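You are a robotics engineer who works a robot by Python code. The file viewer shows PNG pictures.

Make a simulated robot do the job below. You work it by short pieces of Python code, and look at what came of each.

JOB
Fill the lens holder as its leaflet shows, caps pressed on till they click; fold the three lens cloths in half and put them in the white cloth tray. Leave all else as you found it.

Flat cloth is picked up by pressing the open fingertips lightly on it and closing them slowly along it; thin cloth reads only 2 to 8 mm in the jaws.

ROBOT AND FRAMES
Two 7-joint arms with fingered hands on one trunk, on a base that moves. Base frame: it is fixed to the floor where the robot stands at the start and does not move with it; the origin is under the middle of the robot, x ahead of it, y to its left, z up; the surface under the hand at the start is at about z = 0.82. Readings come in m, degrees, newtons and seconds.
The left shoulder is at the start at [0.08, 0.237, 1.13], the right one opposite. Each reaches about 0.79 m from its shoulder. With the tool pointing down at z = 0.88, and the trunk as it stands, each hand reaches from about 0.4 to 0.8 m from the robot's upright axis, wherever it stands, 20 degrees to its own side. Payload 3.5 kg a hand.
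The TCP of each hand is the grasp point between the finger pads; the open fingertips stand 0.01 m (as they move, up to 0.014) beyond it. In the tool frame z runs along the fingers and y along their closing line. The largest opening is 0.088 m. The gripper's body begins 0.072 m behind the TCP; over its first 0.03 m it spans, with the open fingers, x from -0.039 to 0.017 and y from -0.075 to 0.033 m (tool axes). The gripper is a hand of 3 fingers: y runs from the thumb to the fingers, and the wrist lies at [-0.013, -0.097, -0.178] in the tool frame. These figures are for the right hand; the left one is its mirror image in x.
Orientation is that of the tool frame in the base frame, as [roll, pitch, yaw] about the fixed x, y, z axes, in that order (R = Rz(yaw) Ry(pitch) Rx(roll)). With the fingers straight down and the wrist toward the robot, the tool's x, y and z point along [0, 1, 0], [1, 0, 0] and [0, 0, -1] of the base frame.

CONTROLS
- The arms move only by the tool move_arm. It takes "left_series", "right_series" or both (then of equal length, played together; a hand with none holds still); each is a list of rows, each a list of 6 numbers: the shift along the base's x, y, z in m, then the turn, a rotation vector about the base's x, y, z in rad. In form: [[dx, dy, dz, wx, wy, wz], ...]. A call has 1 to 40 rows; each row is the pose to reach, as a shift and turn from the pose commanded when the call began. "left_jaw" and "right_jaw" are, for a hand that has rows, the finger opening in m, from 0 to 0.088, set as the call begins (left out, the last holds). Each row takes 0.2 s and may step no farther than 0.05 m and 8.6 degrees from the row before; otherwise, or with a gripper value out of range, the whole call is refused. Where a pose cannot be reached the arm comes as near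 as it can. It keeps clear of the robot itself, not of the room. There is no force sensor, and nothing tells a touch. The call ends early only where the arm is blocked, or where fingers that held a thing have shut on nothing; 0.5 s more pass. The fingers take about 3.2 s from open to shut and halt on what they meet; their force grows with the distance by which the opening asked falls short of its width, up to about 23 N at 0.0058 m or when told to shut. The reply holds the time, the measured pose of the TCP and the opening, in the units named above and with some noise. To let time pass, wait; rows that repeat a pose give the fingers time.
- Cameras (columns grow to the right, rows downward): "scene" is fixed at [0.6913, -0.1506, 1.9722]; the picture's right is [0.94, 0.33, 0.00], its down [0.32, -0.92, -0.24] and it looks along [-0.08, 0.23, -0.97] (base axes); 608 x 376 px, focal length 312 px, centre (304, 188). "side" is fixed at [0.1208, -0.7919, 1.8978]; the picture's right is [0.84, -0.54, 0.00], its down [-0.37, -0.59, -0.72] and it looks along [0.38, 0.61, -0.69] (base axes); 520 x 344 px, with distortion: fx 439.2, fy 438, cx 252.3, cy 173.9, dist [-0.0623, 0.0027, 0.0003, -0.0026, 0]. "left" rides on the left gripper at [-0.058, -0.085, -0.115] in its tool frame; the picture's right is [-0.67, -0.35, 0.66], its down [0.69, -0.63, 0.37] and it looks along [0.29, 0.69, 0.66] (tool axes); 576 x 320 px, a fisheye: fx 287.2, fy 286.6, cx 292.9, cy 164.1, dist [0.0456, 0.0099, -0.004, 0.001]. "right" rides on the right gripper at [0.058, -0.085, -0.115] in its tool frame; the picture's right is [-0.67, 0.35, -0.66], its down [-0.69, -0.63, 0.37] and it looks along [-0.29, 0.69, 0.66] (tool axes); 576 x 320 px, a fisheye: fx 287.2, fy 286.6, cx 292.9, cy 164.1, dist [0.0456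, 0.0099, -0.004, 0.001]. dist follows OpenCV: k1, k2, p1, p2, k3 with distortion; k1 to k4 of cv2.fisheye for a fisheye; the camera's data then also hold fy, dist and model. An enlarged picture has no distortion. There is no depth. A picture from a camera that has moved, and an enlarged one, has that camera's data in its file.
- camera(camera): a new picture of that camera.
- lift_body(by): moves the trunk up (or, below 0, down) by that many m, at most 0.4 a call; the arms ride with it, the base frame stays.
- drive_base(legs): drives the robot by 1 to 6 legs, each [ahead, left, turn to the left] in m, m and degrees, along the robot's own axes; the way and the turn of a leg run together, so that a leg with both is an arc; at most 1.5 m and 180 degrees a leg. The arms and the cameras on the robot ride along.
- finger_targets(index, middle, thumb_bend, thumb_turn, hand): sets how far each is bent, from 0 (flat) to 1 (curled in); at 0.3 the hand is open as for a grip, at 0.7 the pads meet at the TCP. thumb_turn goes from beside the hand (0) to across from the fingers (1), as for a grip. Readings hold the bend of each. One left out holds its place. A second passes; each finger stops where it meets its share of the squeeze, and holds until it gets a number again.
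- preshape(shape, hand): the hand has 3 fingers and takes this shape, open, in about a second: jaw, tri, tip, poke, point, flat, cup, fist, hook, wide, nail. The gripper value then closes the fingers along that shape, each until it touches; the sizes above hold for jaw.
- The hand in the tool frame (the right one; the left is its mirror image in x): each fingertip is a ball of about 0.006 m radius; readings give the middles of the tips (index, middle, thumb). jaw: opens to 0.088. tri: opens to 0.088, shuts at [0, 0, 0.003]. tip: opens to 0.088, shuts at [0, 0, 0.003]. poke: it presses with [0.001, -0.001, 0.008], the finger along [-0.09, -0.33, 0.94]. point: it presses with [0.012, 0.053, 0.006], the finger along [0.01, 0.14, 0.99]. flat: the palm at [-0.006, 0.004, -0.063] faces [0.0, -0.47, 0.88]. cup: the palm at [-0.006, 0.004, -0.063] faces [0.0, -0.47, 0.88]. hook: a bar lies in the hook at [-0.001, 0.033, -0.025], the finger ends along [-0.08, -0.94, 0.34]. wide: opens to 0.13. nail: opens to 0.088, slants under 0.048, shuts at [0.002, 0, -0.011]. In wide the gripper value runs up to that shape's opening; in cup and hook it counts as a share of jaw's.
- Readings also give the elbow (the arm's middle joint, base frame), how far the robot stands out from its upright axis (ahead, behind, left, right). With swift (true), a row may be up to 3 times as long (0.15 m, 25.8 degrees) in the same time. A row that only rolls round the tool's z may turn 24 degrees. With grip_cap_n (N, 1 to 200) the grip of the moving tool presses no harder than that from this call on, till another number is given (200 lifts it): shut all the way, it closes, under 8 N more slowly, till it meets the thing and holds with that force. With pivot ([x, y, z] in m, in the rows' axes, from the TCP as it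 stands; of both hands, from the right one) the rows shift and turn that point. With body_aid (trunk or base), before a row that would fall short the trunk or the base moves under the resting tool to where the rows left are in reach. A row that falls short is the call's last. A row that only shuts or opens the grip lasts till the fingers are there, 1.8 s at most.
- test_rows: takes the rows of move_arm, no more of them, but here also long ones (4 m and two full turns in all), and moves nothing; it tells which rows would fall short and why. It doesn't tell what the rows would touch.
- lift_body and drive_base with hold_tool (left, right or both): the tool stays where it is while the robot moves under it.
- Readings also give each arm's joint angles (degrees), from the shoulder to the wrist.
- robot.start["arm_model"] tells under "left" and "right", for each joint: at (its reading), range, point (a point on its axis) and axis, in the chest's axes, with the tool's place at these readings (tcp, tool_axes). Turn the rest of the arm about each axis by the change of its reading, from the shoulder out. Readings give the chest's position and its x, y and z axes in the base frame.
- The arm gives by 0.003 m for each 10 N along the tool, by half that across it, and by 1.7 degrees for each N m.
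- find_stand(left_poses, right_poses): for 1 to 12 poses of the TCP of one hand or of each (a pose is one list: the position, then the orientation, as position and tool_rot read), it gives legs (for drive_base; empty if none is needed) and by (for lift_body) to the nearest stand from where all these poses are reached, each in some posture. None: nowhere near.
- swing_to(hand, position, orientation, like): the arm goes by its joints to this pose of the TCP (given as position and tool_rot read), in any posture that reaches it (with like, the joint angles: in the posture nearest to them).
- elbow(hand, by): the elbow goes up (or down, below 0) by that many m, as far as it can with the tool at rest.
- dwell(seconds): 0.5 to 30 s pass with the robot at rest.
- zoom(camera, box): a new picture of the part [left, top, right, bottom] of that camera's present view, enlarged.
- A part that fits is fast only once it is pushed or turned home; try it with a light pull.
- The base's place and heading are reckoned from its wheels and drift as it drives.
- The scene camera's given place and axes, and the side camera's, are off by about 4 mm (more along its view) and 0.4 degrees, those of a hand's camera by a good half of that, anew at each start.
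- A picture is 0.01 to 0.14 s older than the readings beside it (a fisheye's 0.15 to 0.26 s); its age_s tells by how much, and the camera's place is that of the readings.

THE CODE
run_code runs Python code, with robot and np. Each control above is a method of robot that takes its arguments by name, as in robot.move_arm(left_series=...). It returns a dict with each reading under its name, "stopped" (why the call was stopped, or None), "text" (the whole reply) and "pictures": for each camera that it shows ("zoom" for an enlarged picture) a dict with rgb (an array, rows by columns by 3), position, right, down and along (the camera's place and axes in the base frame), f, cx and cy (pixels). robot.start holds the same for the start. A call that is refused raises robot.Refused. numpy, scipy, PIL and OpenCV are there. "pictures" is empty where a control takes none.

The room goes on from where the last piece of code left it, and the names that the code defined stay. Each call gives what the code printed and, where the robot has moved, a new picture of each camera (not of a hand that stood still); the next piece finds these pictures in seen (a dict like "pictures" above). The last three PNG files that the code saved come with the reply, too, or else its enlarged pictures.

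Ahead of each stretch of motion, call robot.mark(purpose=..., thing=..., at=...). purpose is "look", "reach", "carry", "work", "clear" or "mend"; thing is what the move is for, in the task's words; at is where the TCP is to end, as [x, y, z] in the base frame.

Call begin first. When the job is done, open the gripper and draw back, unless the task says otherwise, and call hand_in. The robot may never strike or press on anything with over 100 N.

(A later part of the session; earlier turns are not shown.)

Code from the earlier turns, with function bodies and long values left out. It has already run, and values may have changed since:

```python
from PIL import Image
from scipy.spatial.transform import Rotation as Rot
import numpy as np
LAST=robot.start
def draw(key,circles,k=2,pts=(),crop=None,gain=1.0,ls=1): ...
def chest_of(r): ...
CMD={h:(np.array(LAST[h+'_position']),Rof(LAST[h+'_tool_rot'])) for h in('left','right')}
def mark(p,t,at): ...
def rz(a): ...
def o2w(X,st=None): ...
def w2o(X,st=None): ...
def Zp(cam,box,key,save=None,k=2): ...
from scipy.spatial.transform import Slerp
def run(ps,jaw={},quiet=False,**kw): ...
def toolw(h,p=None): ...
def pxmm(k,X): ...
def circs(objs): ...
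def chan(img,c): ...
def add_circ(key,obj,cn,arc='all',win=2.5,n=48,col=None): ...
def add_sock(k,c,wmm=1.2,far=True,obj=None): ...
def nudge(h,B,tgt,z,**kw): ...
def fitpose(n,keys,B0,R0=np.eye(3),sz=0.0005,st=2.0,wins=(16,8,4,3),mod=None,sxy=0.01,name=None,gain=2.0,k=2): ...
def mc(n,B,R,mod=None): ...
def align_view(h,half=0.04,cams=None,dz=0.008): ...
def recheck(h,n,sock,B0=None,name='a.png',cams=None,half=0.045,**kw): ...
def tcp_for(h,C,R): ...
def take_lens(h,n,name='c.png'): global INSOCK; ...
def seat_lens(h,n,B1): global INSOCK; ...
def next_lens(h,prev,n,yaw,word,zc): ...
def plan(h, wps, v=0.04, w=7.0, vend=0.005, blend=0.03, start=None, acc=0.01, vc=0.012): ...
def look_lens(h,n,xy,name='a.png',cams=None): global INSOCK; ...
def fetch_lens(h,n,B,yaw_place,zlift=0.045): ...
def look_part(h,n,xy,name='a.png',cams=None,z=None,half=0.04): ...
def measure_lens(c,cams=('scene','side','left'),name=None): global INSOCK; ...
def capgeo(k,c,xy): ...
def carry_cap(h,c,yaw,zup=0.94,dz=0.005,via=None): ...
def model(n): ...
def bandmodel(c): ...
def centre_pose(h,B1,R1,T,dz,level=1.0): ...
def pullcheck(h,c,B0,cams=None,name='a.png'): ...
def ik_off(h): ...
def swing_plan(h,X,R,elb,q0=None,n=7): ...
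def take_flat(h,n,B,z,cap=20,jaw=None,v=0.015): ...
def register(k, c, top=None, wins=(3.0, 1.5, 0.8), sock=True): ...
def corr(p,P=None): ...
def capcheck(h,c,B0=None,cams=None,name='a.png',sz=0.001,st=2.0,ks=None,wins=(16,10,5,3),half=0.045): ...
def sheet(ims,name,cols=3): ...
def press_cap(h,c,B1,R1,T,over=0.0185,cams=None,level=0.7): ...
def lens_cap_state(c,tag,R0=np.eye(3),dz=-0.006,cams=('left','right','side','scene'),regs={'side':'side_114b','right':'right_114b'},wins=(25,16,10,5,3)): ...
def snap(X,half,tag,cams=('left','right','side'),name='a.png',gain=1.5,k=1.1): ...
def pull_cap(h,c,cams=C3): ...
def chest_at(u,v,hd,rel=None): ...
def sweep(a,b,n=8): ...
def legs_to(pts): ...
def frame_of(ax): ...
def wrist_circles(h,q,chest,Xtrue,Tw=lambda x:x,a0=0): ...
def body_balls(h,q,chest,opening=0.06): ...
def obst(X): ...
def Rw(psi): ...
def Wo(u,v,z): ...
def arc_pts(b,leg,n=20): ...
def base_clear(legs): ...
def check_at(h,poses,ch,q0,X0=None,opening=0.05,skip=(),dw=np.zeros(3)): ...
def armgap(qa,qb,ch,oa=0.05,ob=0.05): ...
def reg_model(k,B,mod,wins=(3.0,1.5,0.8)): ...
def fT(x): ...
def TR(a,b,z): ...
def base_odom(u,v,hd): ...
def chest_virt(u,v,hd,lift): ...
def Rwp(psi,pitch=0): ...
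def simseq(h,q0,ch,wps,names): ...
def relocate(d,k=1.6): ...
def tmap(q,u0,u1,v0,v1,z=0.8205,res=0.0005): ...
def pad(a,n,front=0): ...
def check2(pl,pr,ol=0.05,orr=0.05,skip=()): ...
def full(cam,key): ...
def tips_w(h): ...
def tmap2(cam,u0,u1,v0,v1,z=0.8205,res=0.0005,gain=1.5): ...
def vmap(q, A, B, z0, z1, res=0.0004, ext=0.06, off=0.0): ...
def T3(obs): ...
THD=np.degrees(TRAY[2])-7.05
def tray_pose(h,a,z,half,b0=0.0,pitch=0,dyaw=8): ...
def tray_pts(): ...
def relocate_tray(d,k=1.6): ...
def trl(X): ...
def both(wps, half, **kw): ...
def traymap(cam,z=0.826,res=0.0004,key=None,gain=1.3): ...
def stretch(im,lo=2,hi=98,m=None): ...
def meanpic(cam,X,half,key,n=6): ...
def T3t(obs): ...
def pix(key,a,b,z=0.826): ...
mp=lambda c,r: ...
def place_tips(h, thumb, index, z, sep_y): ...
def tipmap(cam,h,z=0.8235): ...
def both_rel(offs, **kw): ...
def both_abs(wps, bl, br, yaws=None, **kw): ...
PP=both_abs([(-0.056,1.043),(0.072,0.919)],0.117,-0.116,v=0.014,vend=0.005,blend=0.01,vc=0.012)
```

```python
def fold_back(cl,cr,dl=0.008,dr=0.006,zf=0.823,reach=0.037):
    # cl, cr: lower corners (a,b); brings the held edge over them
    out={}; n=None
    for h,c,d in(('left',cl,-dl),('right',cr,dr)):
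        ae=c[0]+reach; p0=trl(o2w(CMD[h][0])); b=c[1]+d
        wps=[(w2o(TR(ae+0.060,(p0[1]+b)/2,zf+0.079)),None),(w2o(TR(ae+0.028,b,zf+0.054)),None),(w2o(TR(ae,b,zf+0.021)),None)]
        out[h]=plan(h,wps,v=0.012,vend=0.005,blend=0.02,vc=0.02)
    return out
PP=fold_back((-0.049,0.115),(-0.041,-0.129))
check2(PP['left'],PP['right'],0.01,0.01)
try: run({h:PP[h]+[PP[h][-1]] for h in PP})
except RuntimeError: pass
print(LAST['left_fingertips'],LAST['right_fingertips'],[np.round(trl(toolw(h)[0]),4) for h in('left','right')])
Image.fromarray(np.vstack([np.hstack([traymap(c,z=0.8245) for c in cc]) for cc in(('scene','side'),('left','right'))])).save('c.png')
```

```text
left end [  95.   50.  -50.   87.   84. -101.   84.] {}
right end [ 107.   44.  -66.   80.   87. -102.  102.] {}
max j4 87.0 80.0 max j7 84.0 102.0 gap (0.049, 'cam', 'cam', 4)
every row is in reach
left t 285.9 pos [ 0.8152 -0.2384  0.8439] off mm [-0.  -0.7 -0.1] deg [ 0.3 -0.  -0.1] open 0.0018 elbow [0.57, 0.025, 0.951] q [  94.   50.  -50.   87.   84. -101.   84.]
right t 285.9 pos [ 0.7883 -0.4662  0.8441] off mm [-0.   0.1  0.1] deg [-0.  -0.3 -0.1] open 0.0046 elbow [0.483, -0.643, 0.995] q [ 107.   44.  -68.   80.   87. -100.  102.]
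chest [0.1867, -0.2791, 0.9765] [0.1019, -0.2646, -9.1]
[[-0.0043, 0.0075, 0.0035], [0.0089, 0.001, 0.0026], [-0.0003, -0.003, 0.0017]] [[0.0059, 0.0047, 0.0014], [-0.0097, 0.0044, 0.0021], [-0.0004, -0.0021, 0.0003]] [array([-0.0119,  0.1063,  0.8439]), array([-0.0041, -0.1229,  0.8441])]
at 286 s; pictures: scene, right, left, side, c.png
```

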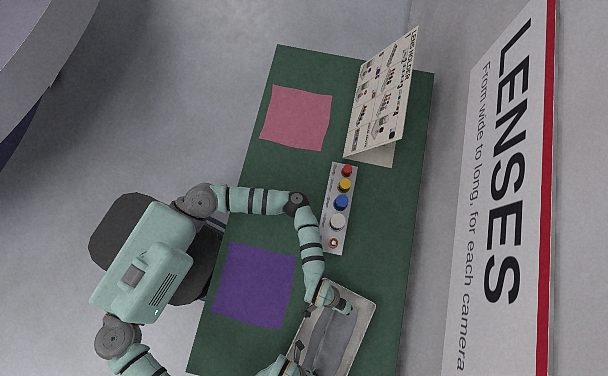

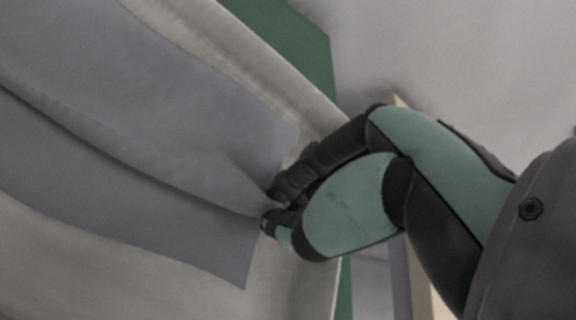

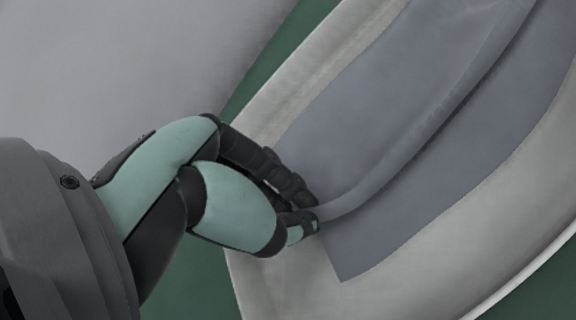

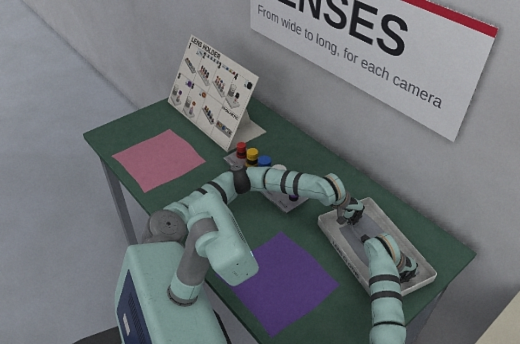

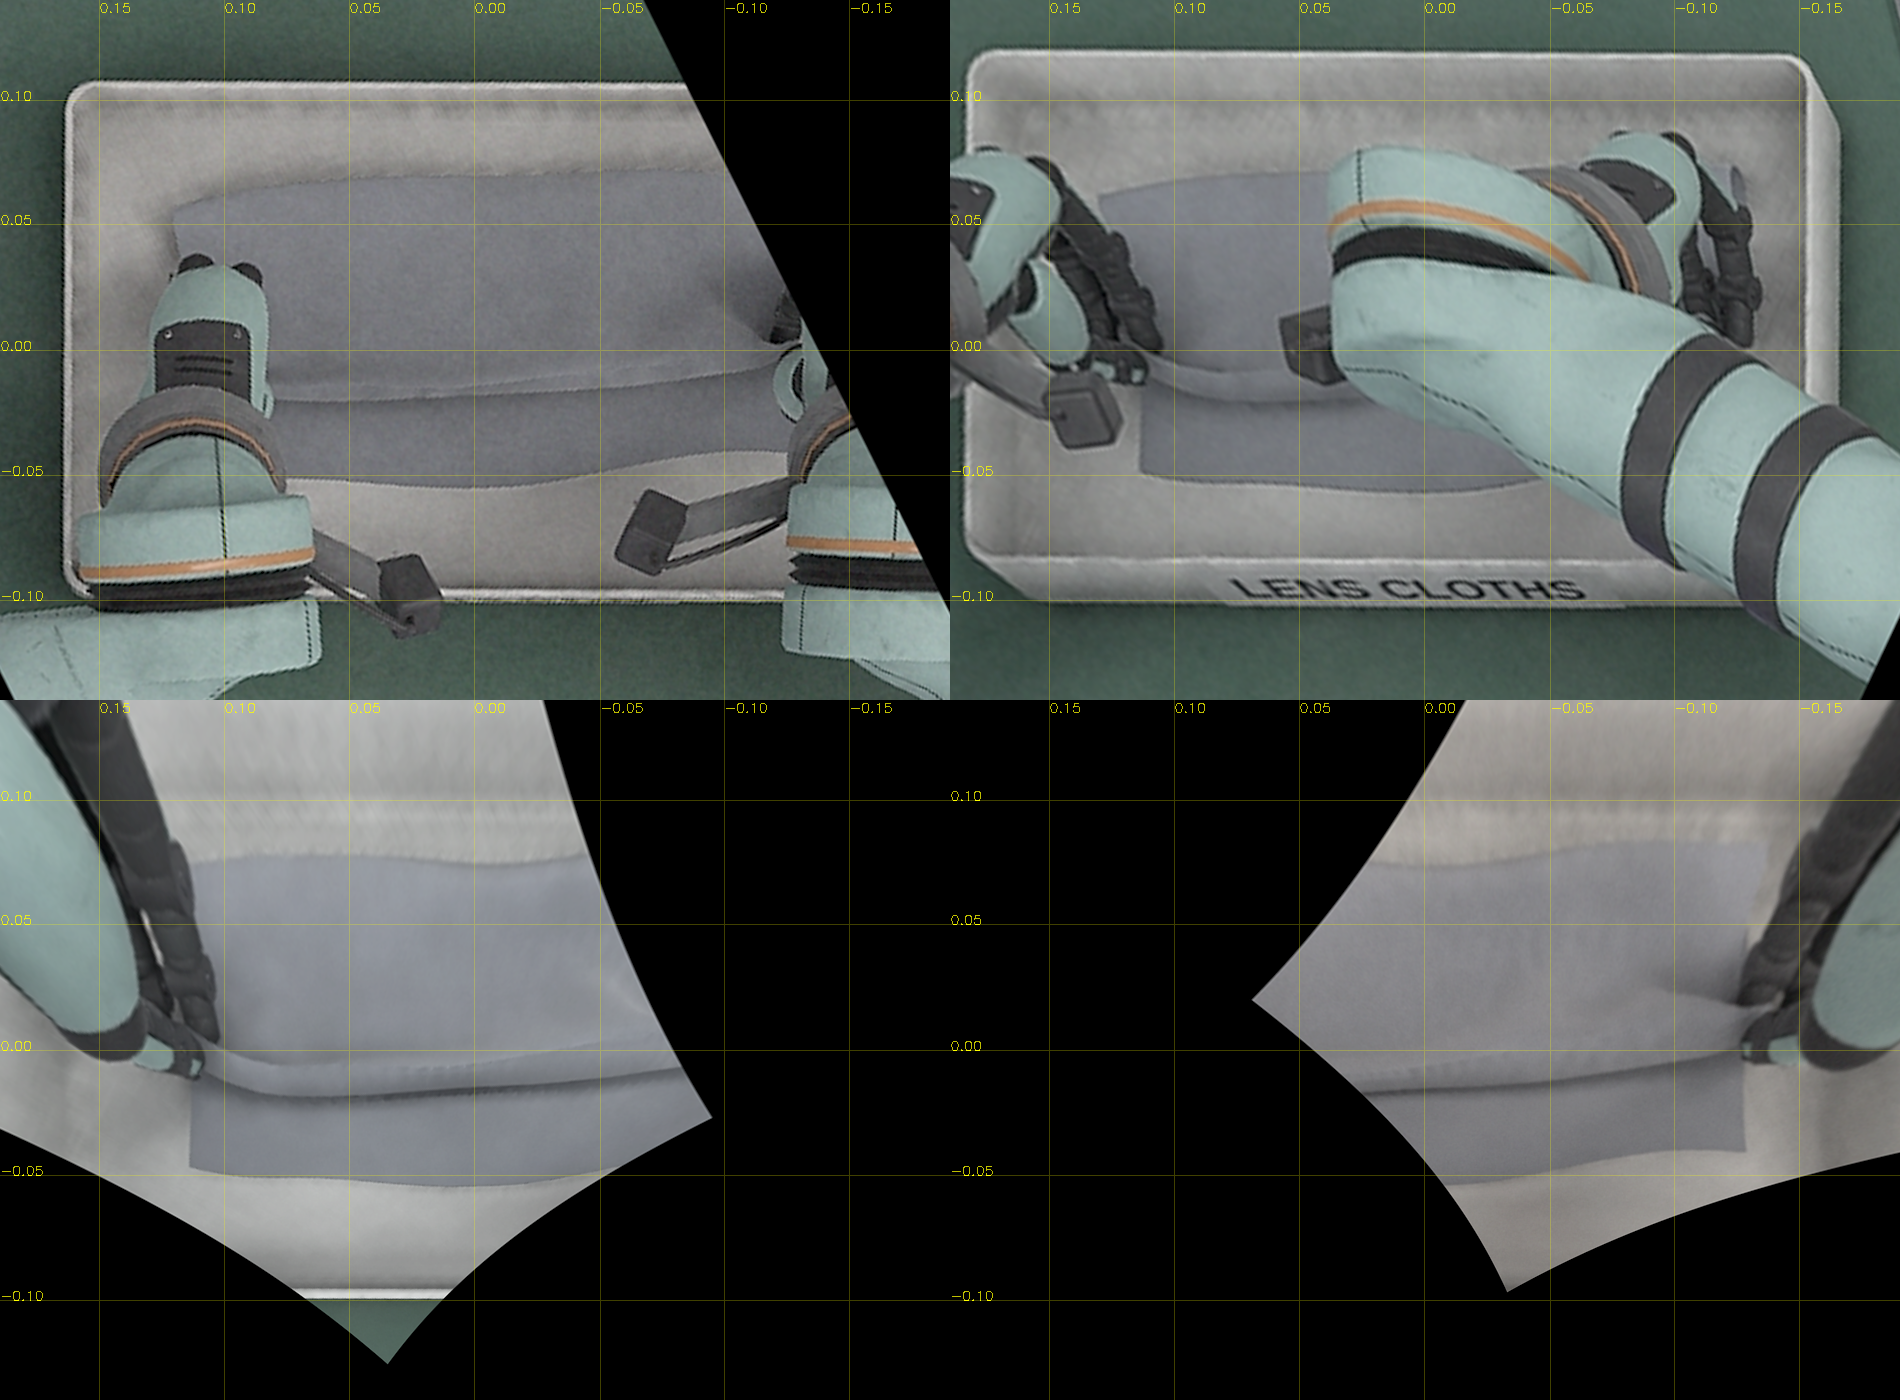

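```python
a=snap(TR(-0.015,0.09,0.835),0.045,'eL',['left','side']); b=snap(TR(-0.005,-0.10,0.835),0.045,'eR',['right','side'])
sheet([draw(k,[],gain=1.5,k=1.6) for k in a],'a.png',2); sheet([draw(k,[],gain=1.5,k=1.6) for k in b],'b.png',2)
```

```text
at 286 s; pictures: a.png, b.png
```

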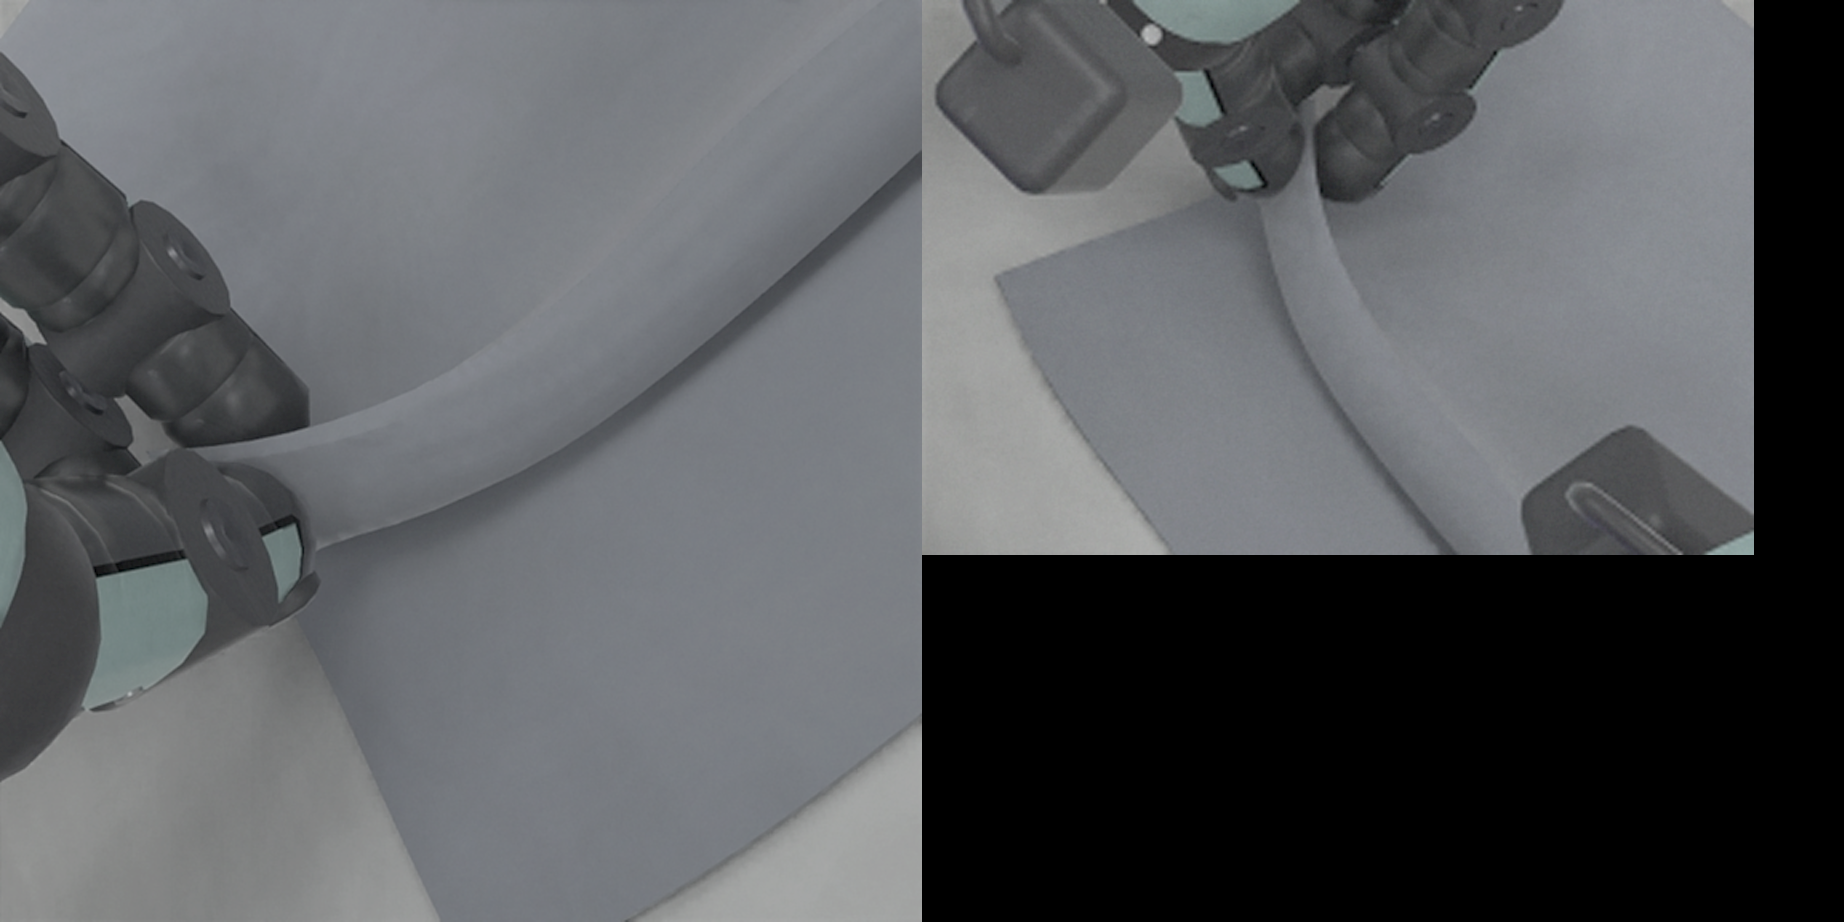

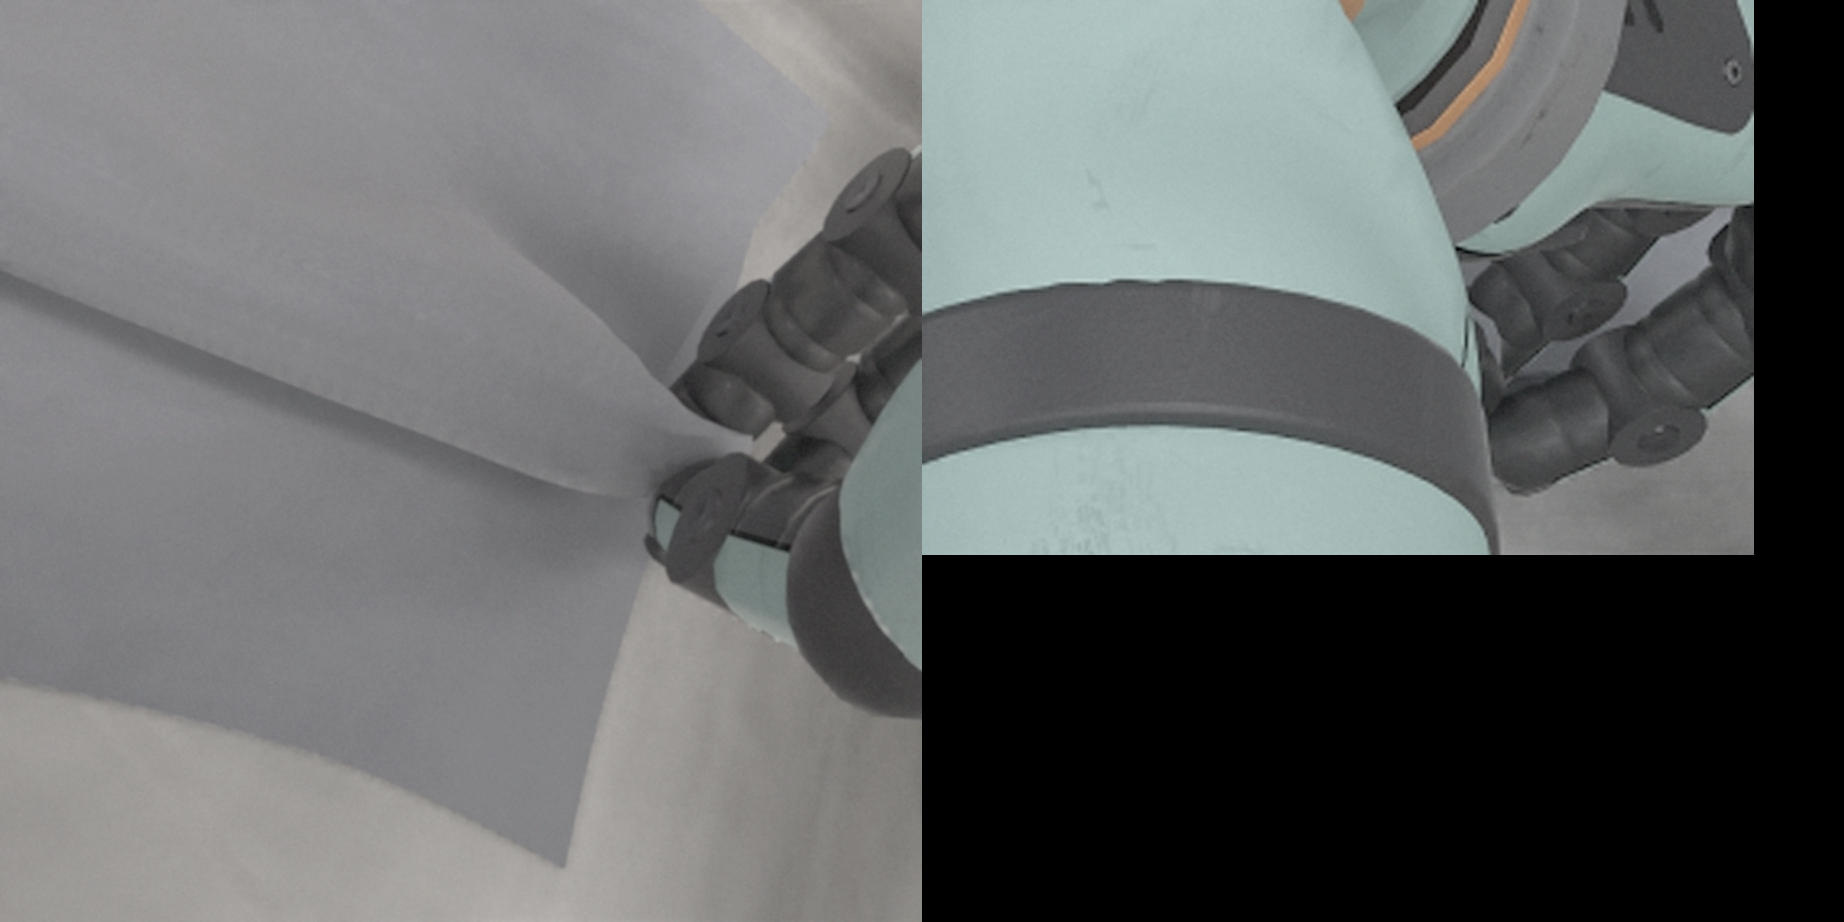

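```python
mark('mend','grey lens cloth',CMD['left'][0]+[0,0,0.03])
PP=both_rel([(0.006,0,0.875)],v=0.012,vend=0.005)
try: run({h:PP[h]+[PP[h][-1]] for h in PP})
except RuntimeError: pass
print(LAST['left_fingertips'],LAST['right_fingertips'],[np.round(trl(toolw(h)[0]),4) for h in('left','right')])
Image.fromarray(np.vstack([np.hstack([traymap(c,z=0.8245) for c in cc]) for cc in(('scene','side'),('left','right'))])).save('c.png')
```

```text
left t 287.1 pos [ 0.8217 -0.2389  0.8744] off mm [ 0.5 -0.3 -0.6] deg [ 0.2  0.1 -0.2] open 0.0018 elbow [0.573, 0.018, 0.968] q [  98.   50.  -49.   84.   87. -103.   82.]
right t 287.1 pos [ 0.7944 -0.4673  0.8755] off mm [ 0.1 -0.1  0.5] deg [-0.  -0.3  0. ] open 0.0046 elbow [0.484, -0.637, 1.01] q [ 110.   44.  -66.   77.   90. -103.  100.]
chest [0.1867, -0.2791, 0.9765] [0.1019, -0.2646, -9.1]
[[-0.0043, 0.0075, 0.0035], [0.0089, 0.001, 0.0026], [-0.0003, -0.003, 0.0017]] [[0.0059, 0.0047, 0.0014], [-0.0097, 0.0044, 0.0021], [-0.0004, -0.0021, 0.0003]] [array([-0.0054,  0.1068,  0.8744]), array([ 0.0021, -0.1231,  0.8755])]
at 287 s; pictures: scene, right, left, side, c.png
```

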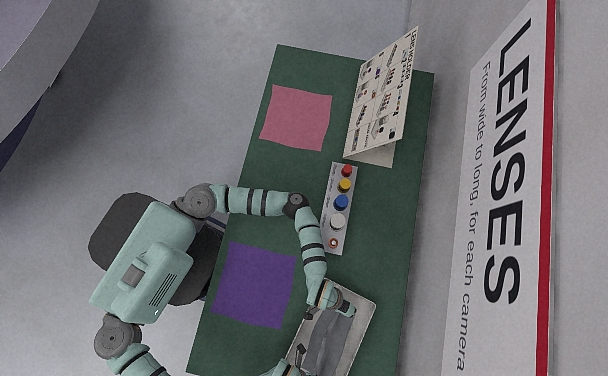

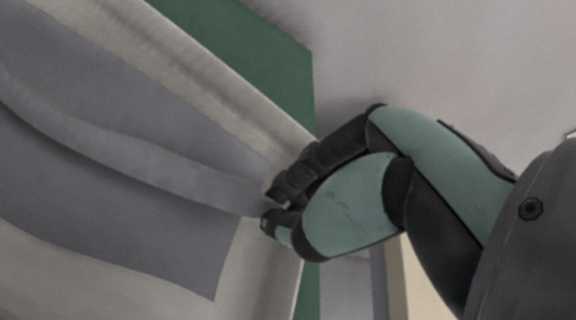

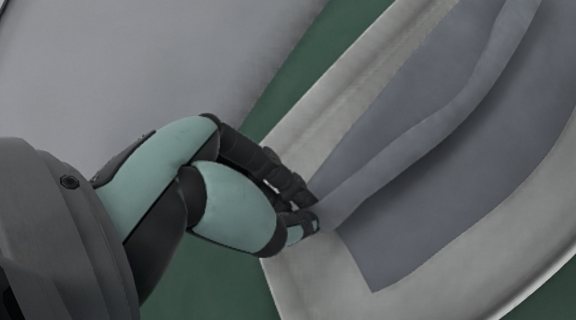

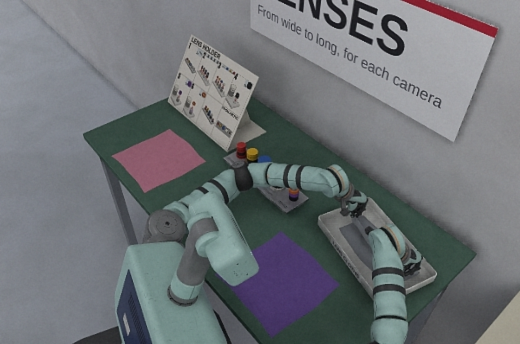

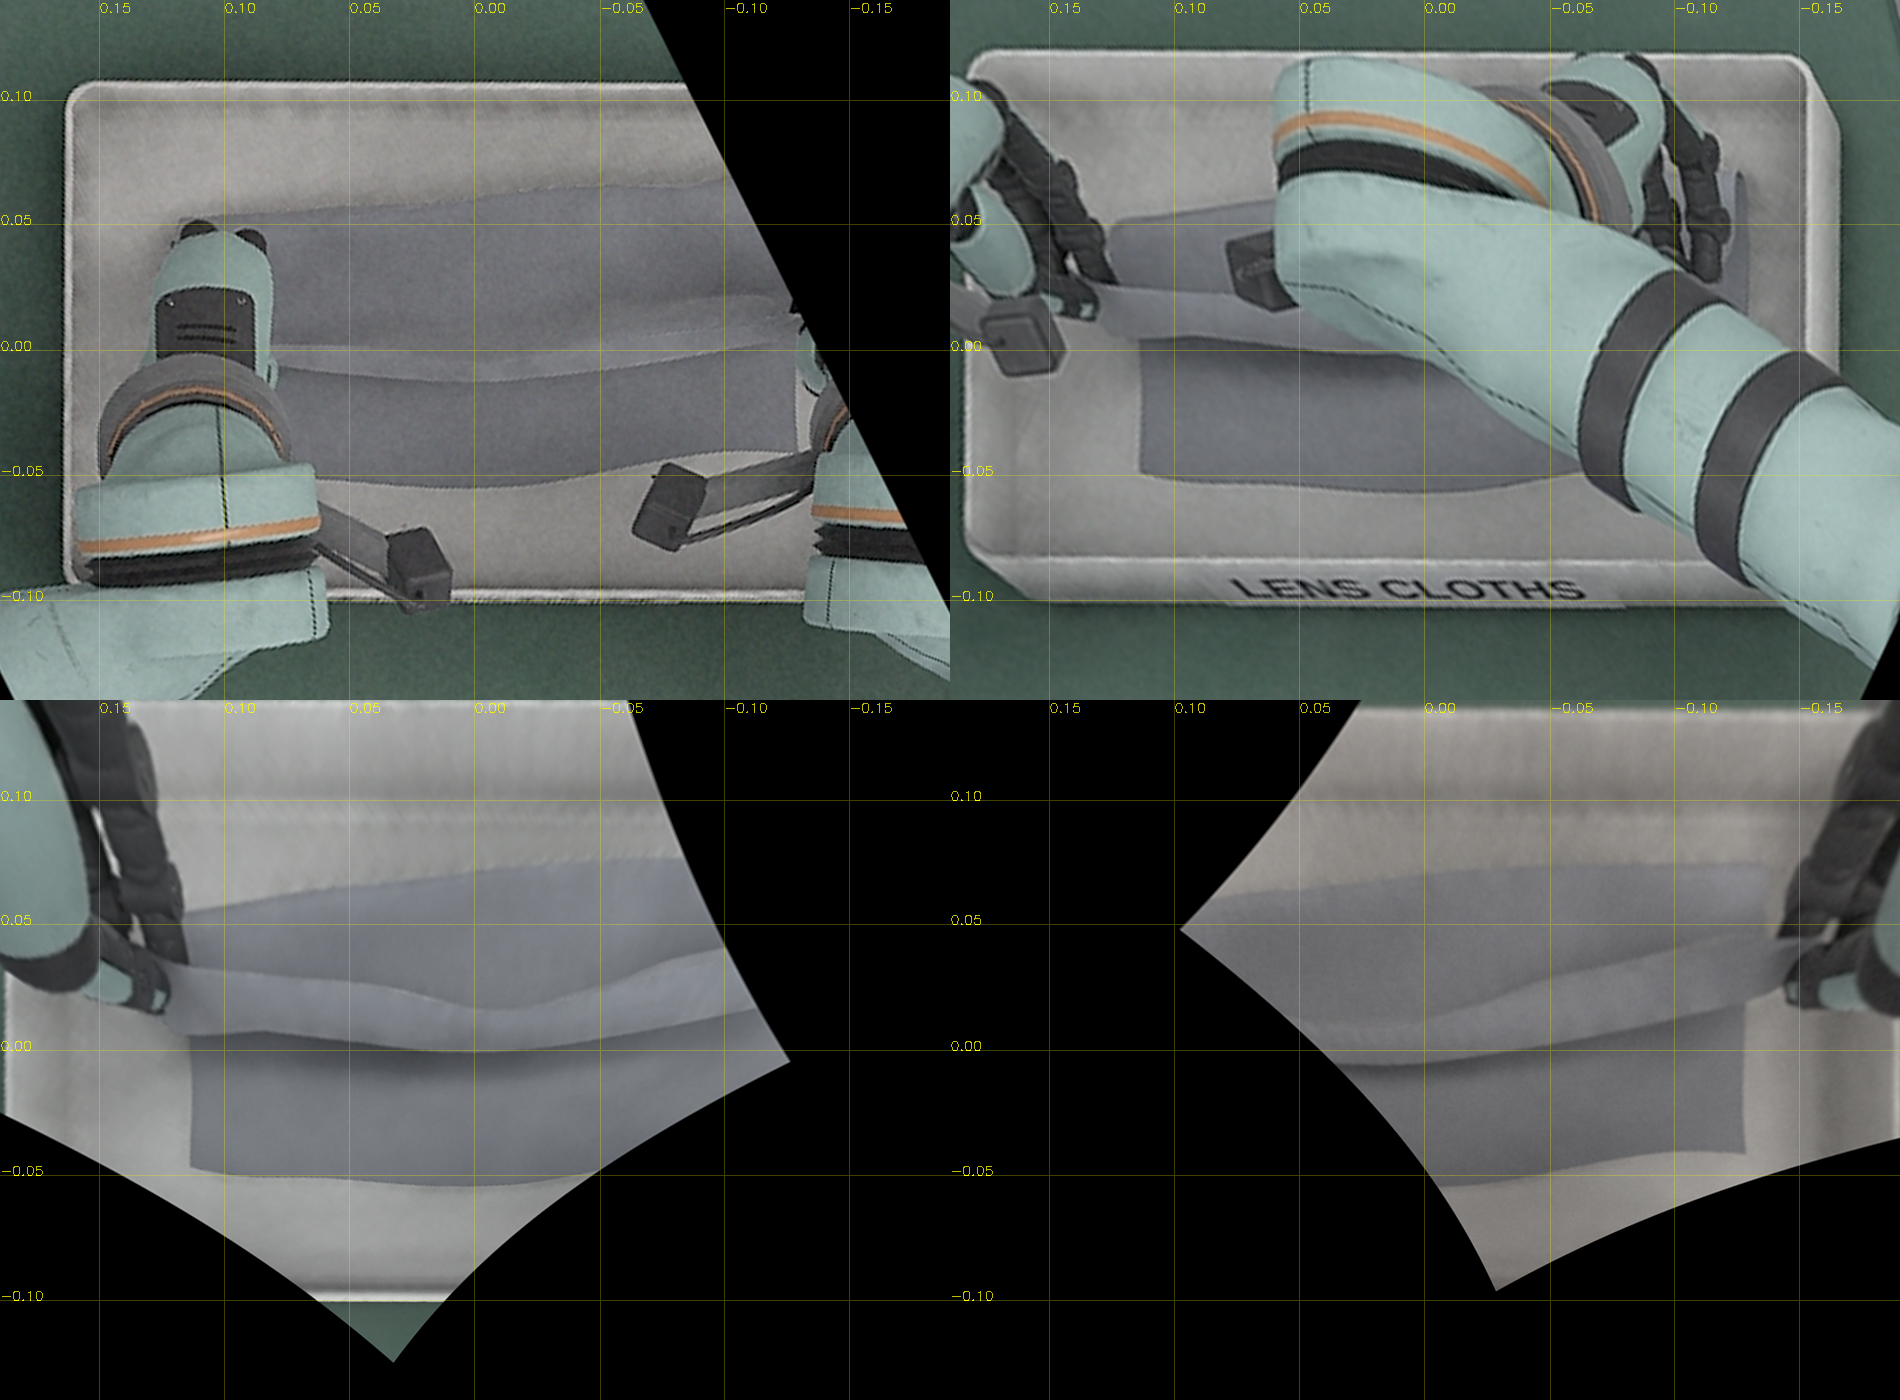

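```python
def hp(h,a,b,z,pitch,yaw): return w2o(TR(a,b,z)),Rwp(THD+yaw,pitch)
for dx,lift in((0,-0.13),(0.035,-0.13)):
  b0=LAST['robot x, y, heading']; c,C=chest_of(LAST); ch=(c+rz(np.radians(b0[2]))@[dx,0,0],C)
  for pt in(-20,-30,-40):
    print(dx,pt)
    for h,b,yaw in(('left',0.108,0),('right',-0.125,-4)):
        simseq(h,LAST[h+'_joint angles'],ch,[[hp(h,0.07,b,0.915,0,yaw)],[hp(h,0.025,b,0.87,pt,yaw)],[hp(h,-0.008,b,0.842,pt,yaw)]],['top','mid','end'])
```

```text
0 -20
   top      [109  37 -48  50  83 -95  61] L 0.556 err 0.000 step 6 elbow [ 0.6  -0.12  1.  ]
   mid      [ 109   32  -47   38   98 -112   62] L 0.573 err 0.000 step 3 elbow [ 0.6  -0.15  1.  ]
   end      [ 101   39  -47   60  101 -115   75] L 0.538 err 0.000 step 7 elbow [ 0.6  -0.1   0.96]
   top      [116  32 -61  43  88 -90  67] L 0.567 err 0.000 step 6 elbow [ 0.47 -0.63  1.02]
   mid      [ 115   26  -58   29  103 -106   64] L 0.583 err 0.000 step 3 elbow [ 0.48 -0.6   1.02]
   end      [ 108   35  -59   55  105 -109   79] L 0.547 err 0.000 step 9 elbow [ 0.46 -0.65  0.99]
0 -30
   top      [109  37 -48  50  83 -95  61] L 0.556 err 0.000 step 6 elbow [ 0.6  -0.12  1.  ]
   mid      [ 114   24  -32   20   87 -120   56] L 0.588 err 0.017 step 28 elbow [ 0.58 -0.19  1.02]
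   end      [ 103   27  -28   39   94 -131   70] L 0.572 err 0.000 step 14 elbow [ 0.59 -0.16  0.96]
   top      [116  32 -61  43  88 -90  67] L 0.567 err 0.000 step 6 elbow [ 0.47 -0.63  1.02]
   mid      [-11 147  71 123 164  61 -93] L 0.331 err 0.424 step 294 elbow [ 0.26 -0.72  1.19]
   end      [ -66  147  147   86  164  147 -172] L 0.470 err 0.401 step 55 elbow [ 0.32 -0.77  1.07]
0 -40
   top      [109  37 -48  50  83 -95  61] L 0.556 err 0.000 step 6 elbow [ 0.6  -0.12  1.  ]
   mid      [ -66  147  147   72  121  -95 -172] L 0.508 err 0.358 step 221 elbow [0.53 0.04 1.07]
   end      [ -40  147  147    2  141 -164 -172] L 0.588 err 0.452 step 94 elbow [0.49 0.03 1.14]
   top      [116  32 -61  43  88 -90  67] L 0.567 err 0.000 step 6 elbow [ 0.47 -0.63  1.02]
   mid      [ -62  147  100   44 -116  118 -172] L 0.566 err 0.307 step 344 elbow [ 0.33 -0.76  1.06]
   end      [ -60  147   89   43 -106  110 -172] L 0.567 err 0.308 step 4 elbow [ 0.33 -0.76  1.06]
0.035 -20
   top      [ 105   44  -48   66   87 -101   71] L 0.523 err 0.000 step 4 elbow [ 0.64 -0.09  0.99]
   mid      [ 105   41  -50   59  106 -117   76] L 0.539 err 0.000 step 3 elbow [ 0.64 -0.11  0.99]
   end      [  99   46  -51   74  107 -116   84] L 0.504 err 0.000 step 4 elbow [ 0.63 -0.07  0.97]
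   top      [113  40 -62  62  90 -97  79] L 0.534 err 0.000 step 5 elbow [ 0.49 -0.67  1.02]
   mid      [ 112   36  -62   54  110 -110   80] L 0.549 err 0.000 step 3 elbow [ 0.5  -0.66  1.01]
   end      [ 107   42  -63   70  110 -109   89] L 0.514 err 0.000 step 5 elbow [ 0.48 -0.69  0.99]
0.035 -30
   top      [ 105   44  -48   66   87 -101   71] L 0.523 err 0.000 step 4 elbow [ 0.64 -0.09  0.99]
   mid      [ 110   33  -50   38  112 -124   70] L 0.574 err 0.000 step 4 elbow [ 0.63 -0.16  1.  ]
   end      [ 102   40  -50   60  116 -125   82] L 0.538 err 0.000 step 7 elbow [ 0.64 -0.11  0.97]
   top      [113  40 -62  62  90 -97  79] L 0.534 err 0.000 step 5 elbow [ 0.49 -0.67  1.02]
   mid      [ 116   26  -60   29  116 -118   71] L 0.582 err 0.000 step 4 elbow [ 0.51 -0.61  1.02]
   end      [ 109   36  -61   55  119 -119   85] L 0.547 err 0.000 step 9 elbow [ 0.5  -0.66  0.99]
0.035 -40
   top      [ 105   44  -48   66   87 -101   71] L 0.523 err 0.000 step 4 elbow [ 0.64 -0.09  0.99]
   mid      [ 134   15  -22    2   65 -112   37] L 0.588 err 0.139 step 32 elbow [ 0.56 -0.25  1.11]
   end      [ 100   18   -1   39   95 -164   91] L 0.572 err 0.003 step 19 elbow [ 0.62 -0.2   0.94]
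   top      [113  40 -62  62  90 -97  79] L 0.534 err 0.000 step 5 elbow [ 0.49 -0.67  1.02]
   mid      [170 -23 -11   2  88 -29 -50] L 0.588 err 0.742 step 107 elbow [ 0.34 -0.32  1.14]
   end      [ -58  147   84   52  -99  105 -172] L 0.553 err 0.261 step 202 elbow [ 0.36 -0.77  1.07]
at 287 s; pictures: none, as the robot has not moved
```

```python
def two(wps,bl,br,yl=0,yr=-4,da=(0,0),**kw):
    # wps: (a,z,pitch); the same timing for both hands
    out={h:plan(h,[hp(h,w[0]+d,b,w[1],w[2],y) for w in wps],**kw) for h,b,y,d in(('left',bl,yl,da[0]),('right',br,yr,da[1]))}
    n=max(len(v) for v in out.values())
    for h in out:
        p=[CMD[h]]+out[h]; t=np.linspace(0,len(p)-1,n+1)[1:]; sl=Slerp(np.arange(len(p)),Rot.from_matrix([x[1] for x in p])); P=np.array([x[0] for x in p])
        out[h]=[(np.array([np.interp(s,np.arange(len(p)),P[:,j]) for j in range(3)]),sl(s).as_matrix()) for s in t]
    return out
PP=two([(0.066,0.912,-2),(0.045,0.884,-10),(0.030,0.868,-18)],0.109,-0.125,v=0.014,vend=0.005,blend=0.006,vc=0.008)
check2(PP['left'],PP['right'],0.01,0.01)
try: run({h:PP[h]+[PP[h][-1]] for h in PP})
except RuntimeError: pass
print(LAST['left_fingertips'],LAST['right_fingertips'],[np.round(trl(toolw(h)[0]),4) for h in('left','right')])
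Image.fromarray(np.vstack([np.hstack([traymap(c,z=0.8245) for c in cc]) for cc in(('scene','side'),('left','right'))])).save('c.png')
```

```text
left end [ 108.   34.  -48.   42.   97. -110.   63.] {}
right end [ 115.   28.  -59.   35.  102. -105.   67.] {}
max j4 80.0 72.0 max j7 80.0 95.0 gap (0.052, 'cam', 'cam', 0)
every row is in reach
left t 291.3 pos [ 0.858 -0.242  0.867] off mm [ 0.9  0.1 -1. ] deg [-0.1  0.1 -0.1] open 0.0003 elbow [0.582, -0.076, 0.993] q [ 108.   34.  -46.   42.   96. -111.   63.]
right t 291.3 pos [ 0.8217 -0.4737  0.8683] off mm [ 0.1 -0.3  0.3] deg [-0.   0.  -0.1] open 0.0046 elbow [0.5061, -0.556, 1.013] q [ 114.   28.  -58.   36.  101. -106.   67.]
chest [0.1872, -0.2792, 0.9765] [0.1019, -0.2646, -9.1]
[[-0.0051, 0.0071, 0.0031], [0.0089, 0.0004, 0.0015], [-0.0003, -0.003, 0.0017]] [[0.0059, 0.0047, 0.0014], [-0.0097, 0.0044, 0.0021], [-0.0005, -0.002, -0.0005]] [array([0.0309, 0.1093, 0.867 ]), array([ 0.0301, -0.1253,  0.8683])]
at 291 s; pictures: scene, right, left, side, c.png
```

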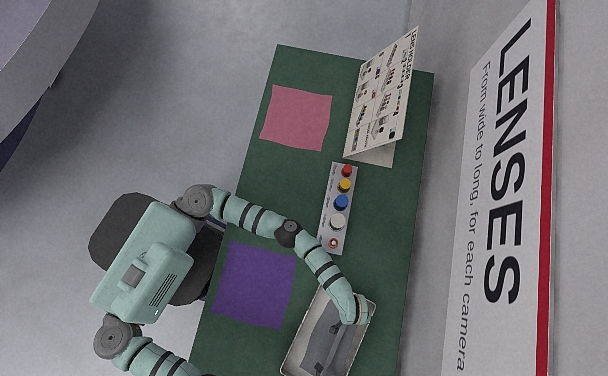

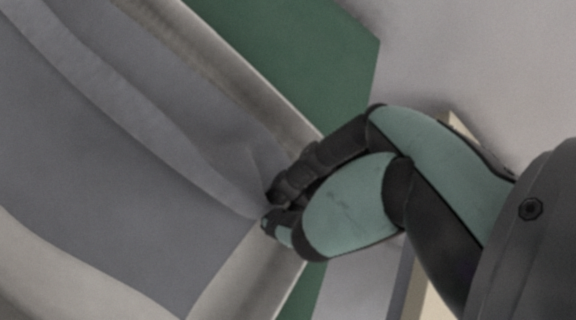

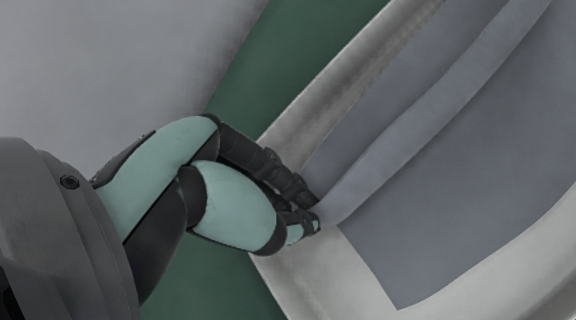

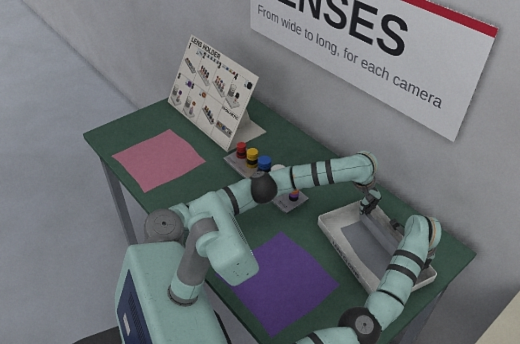

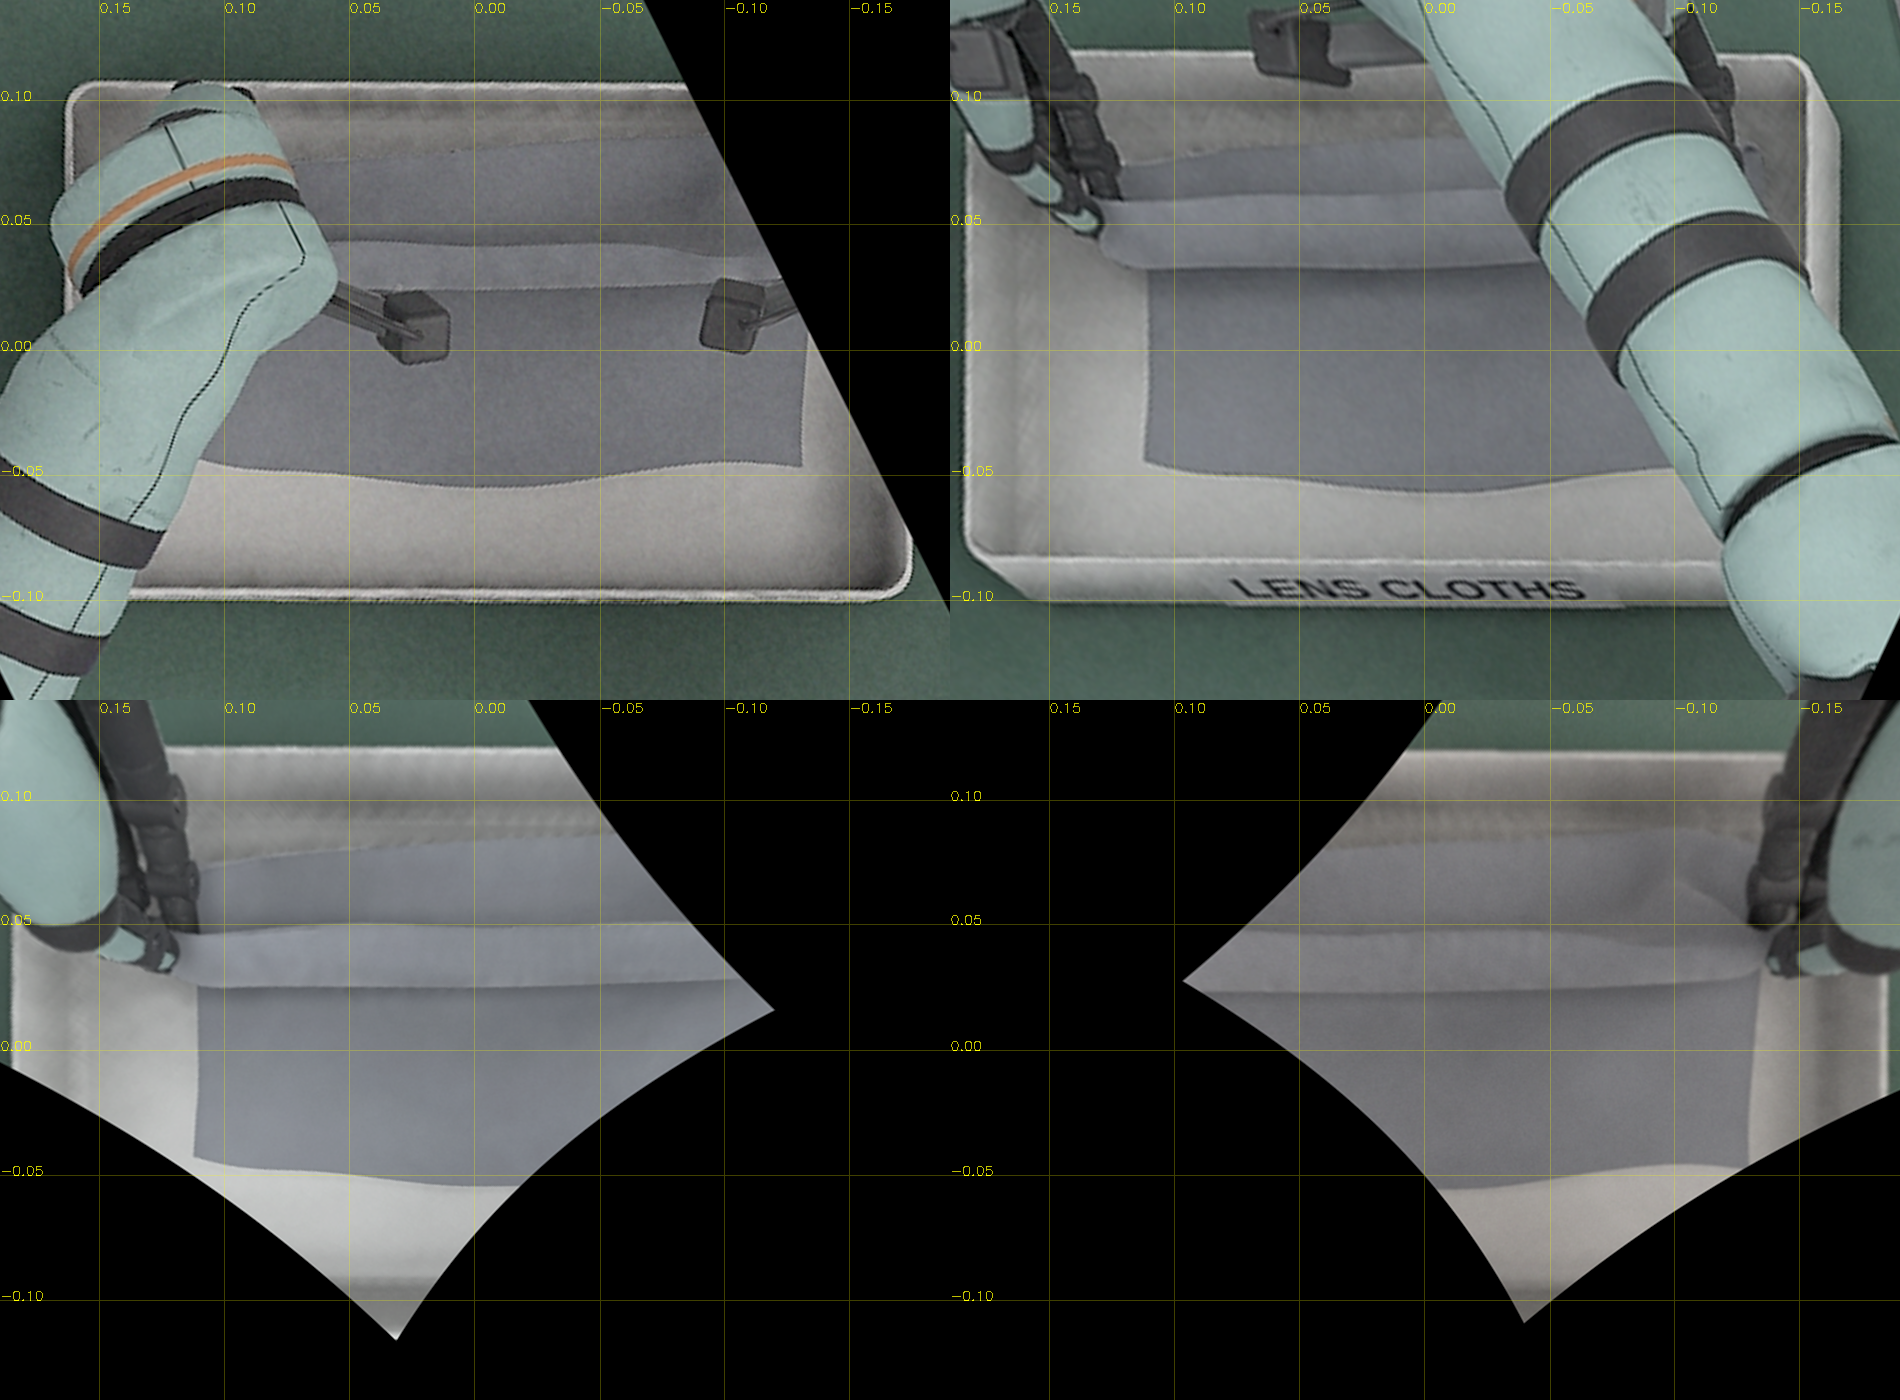

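```python
mark('work','grey lens cloth',w2o(TR(-0.004,0.108,0.842)))
PP=two([(0.017,0.854,-22),(0.017,0.8425,-24),(-0.002,0.8415,-25)],0.108,-0.126,v=0.007,vend=0.004,blend=0.003,vc=0.005)
check2(PP['left'],PP['right'],0.01,0.01)
try: run({h:PP[h]+[PP[h][-1]] for h in PP})
except RuntimeError: pass
print(LAST['left_fingertips'],LAST['right_fingertips'],[np.round(trl(toolw(h)[0]),4) for h in('left','right')])
Image.fromarray(np.vstack([np.hstack([traymap(c,z=0.8245) for c in cc]) for cc in(('scene','side'),('left','right'))])).save('c.png')
```

```text
left end [ 104.   35.  -47.   49.  104. -119.   72.] {'table': (0.057, 'palm', 8)}
right end [ 110.   31.  -57.   44.  108. -113.   75.] {'table': (0.058, 'palm', 6)}
max j4 49.0 44.0 max j7 72.0 75.0 gap (0.066, 'cam', 'cam', 0)
every row is in reach
left t 294.2 pos [ 0.8256 -0.2382  0.8409] off mm [ 0.3  0.1 -0.6] deg [ 0.2  0.3 -0.1] open 0.0003 elbow [0.583, -0.063, 0.975] q [ 104.   35.  -46.   49.  104. -120.   71.]
right t 294.2 pos [ 0.79   -0.4693  0.8417] off mm [0.1 0.3 0.2] deg [-0.1  0.  -0.2] open 0.0046 elbow [0.504, -0.577, 0.993] q [ 110.   31.  -56.   44.  108. -114.   76.]
chest [0.1872, -0.2793, 0.9765] [0.1019, -0.2646, -9.1]
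[[-0.0051, 0.0071, 0.0031], [0.0089, 0.0004, 0.0015], [-0.0003, -0.003, 0.0017]] [[0.0059, 0.0047, 0.0014], [-0.0097, 0.0044, 0.0021], [-0.0005, -0.002, -0.0005]] [array([-0.0017,  0.1081,  0.8409]), array([-0.0019, -0.1257,  0.8417])]
at 294 s; pictures: scene, right, left, side, c.png
```

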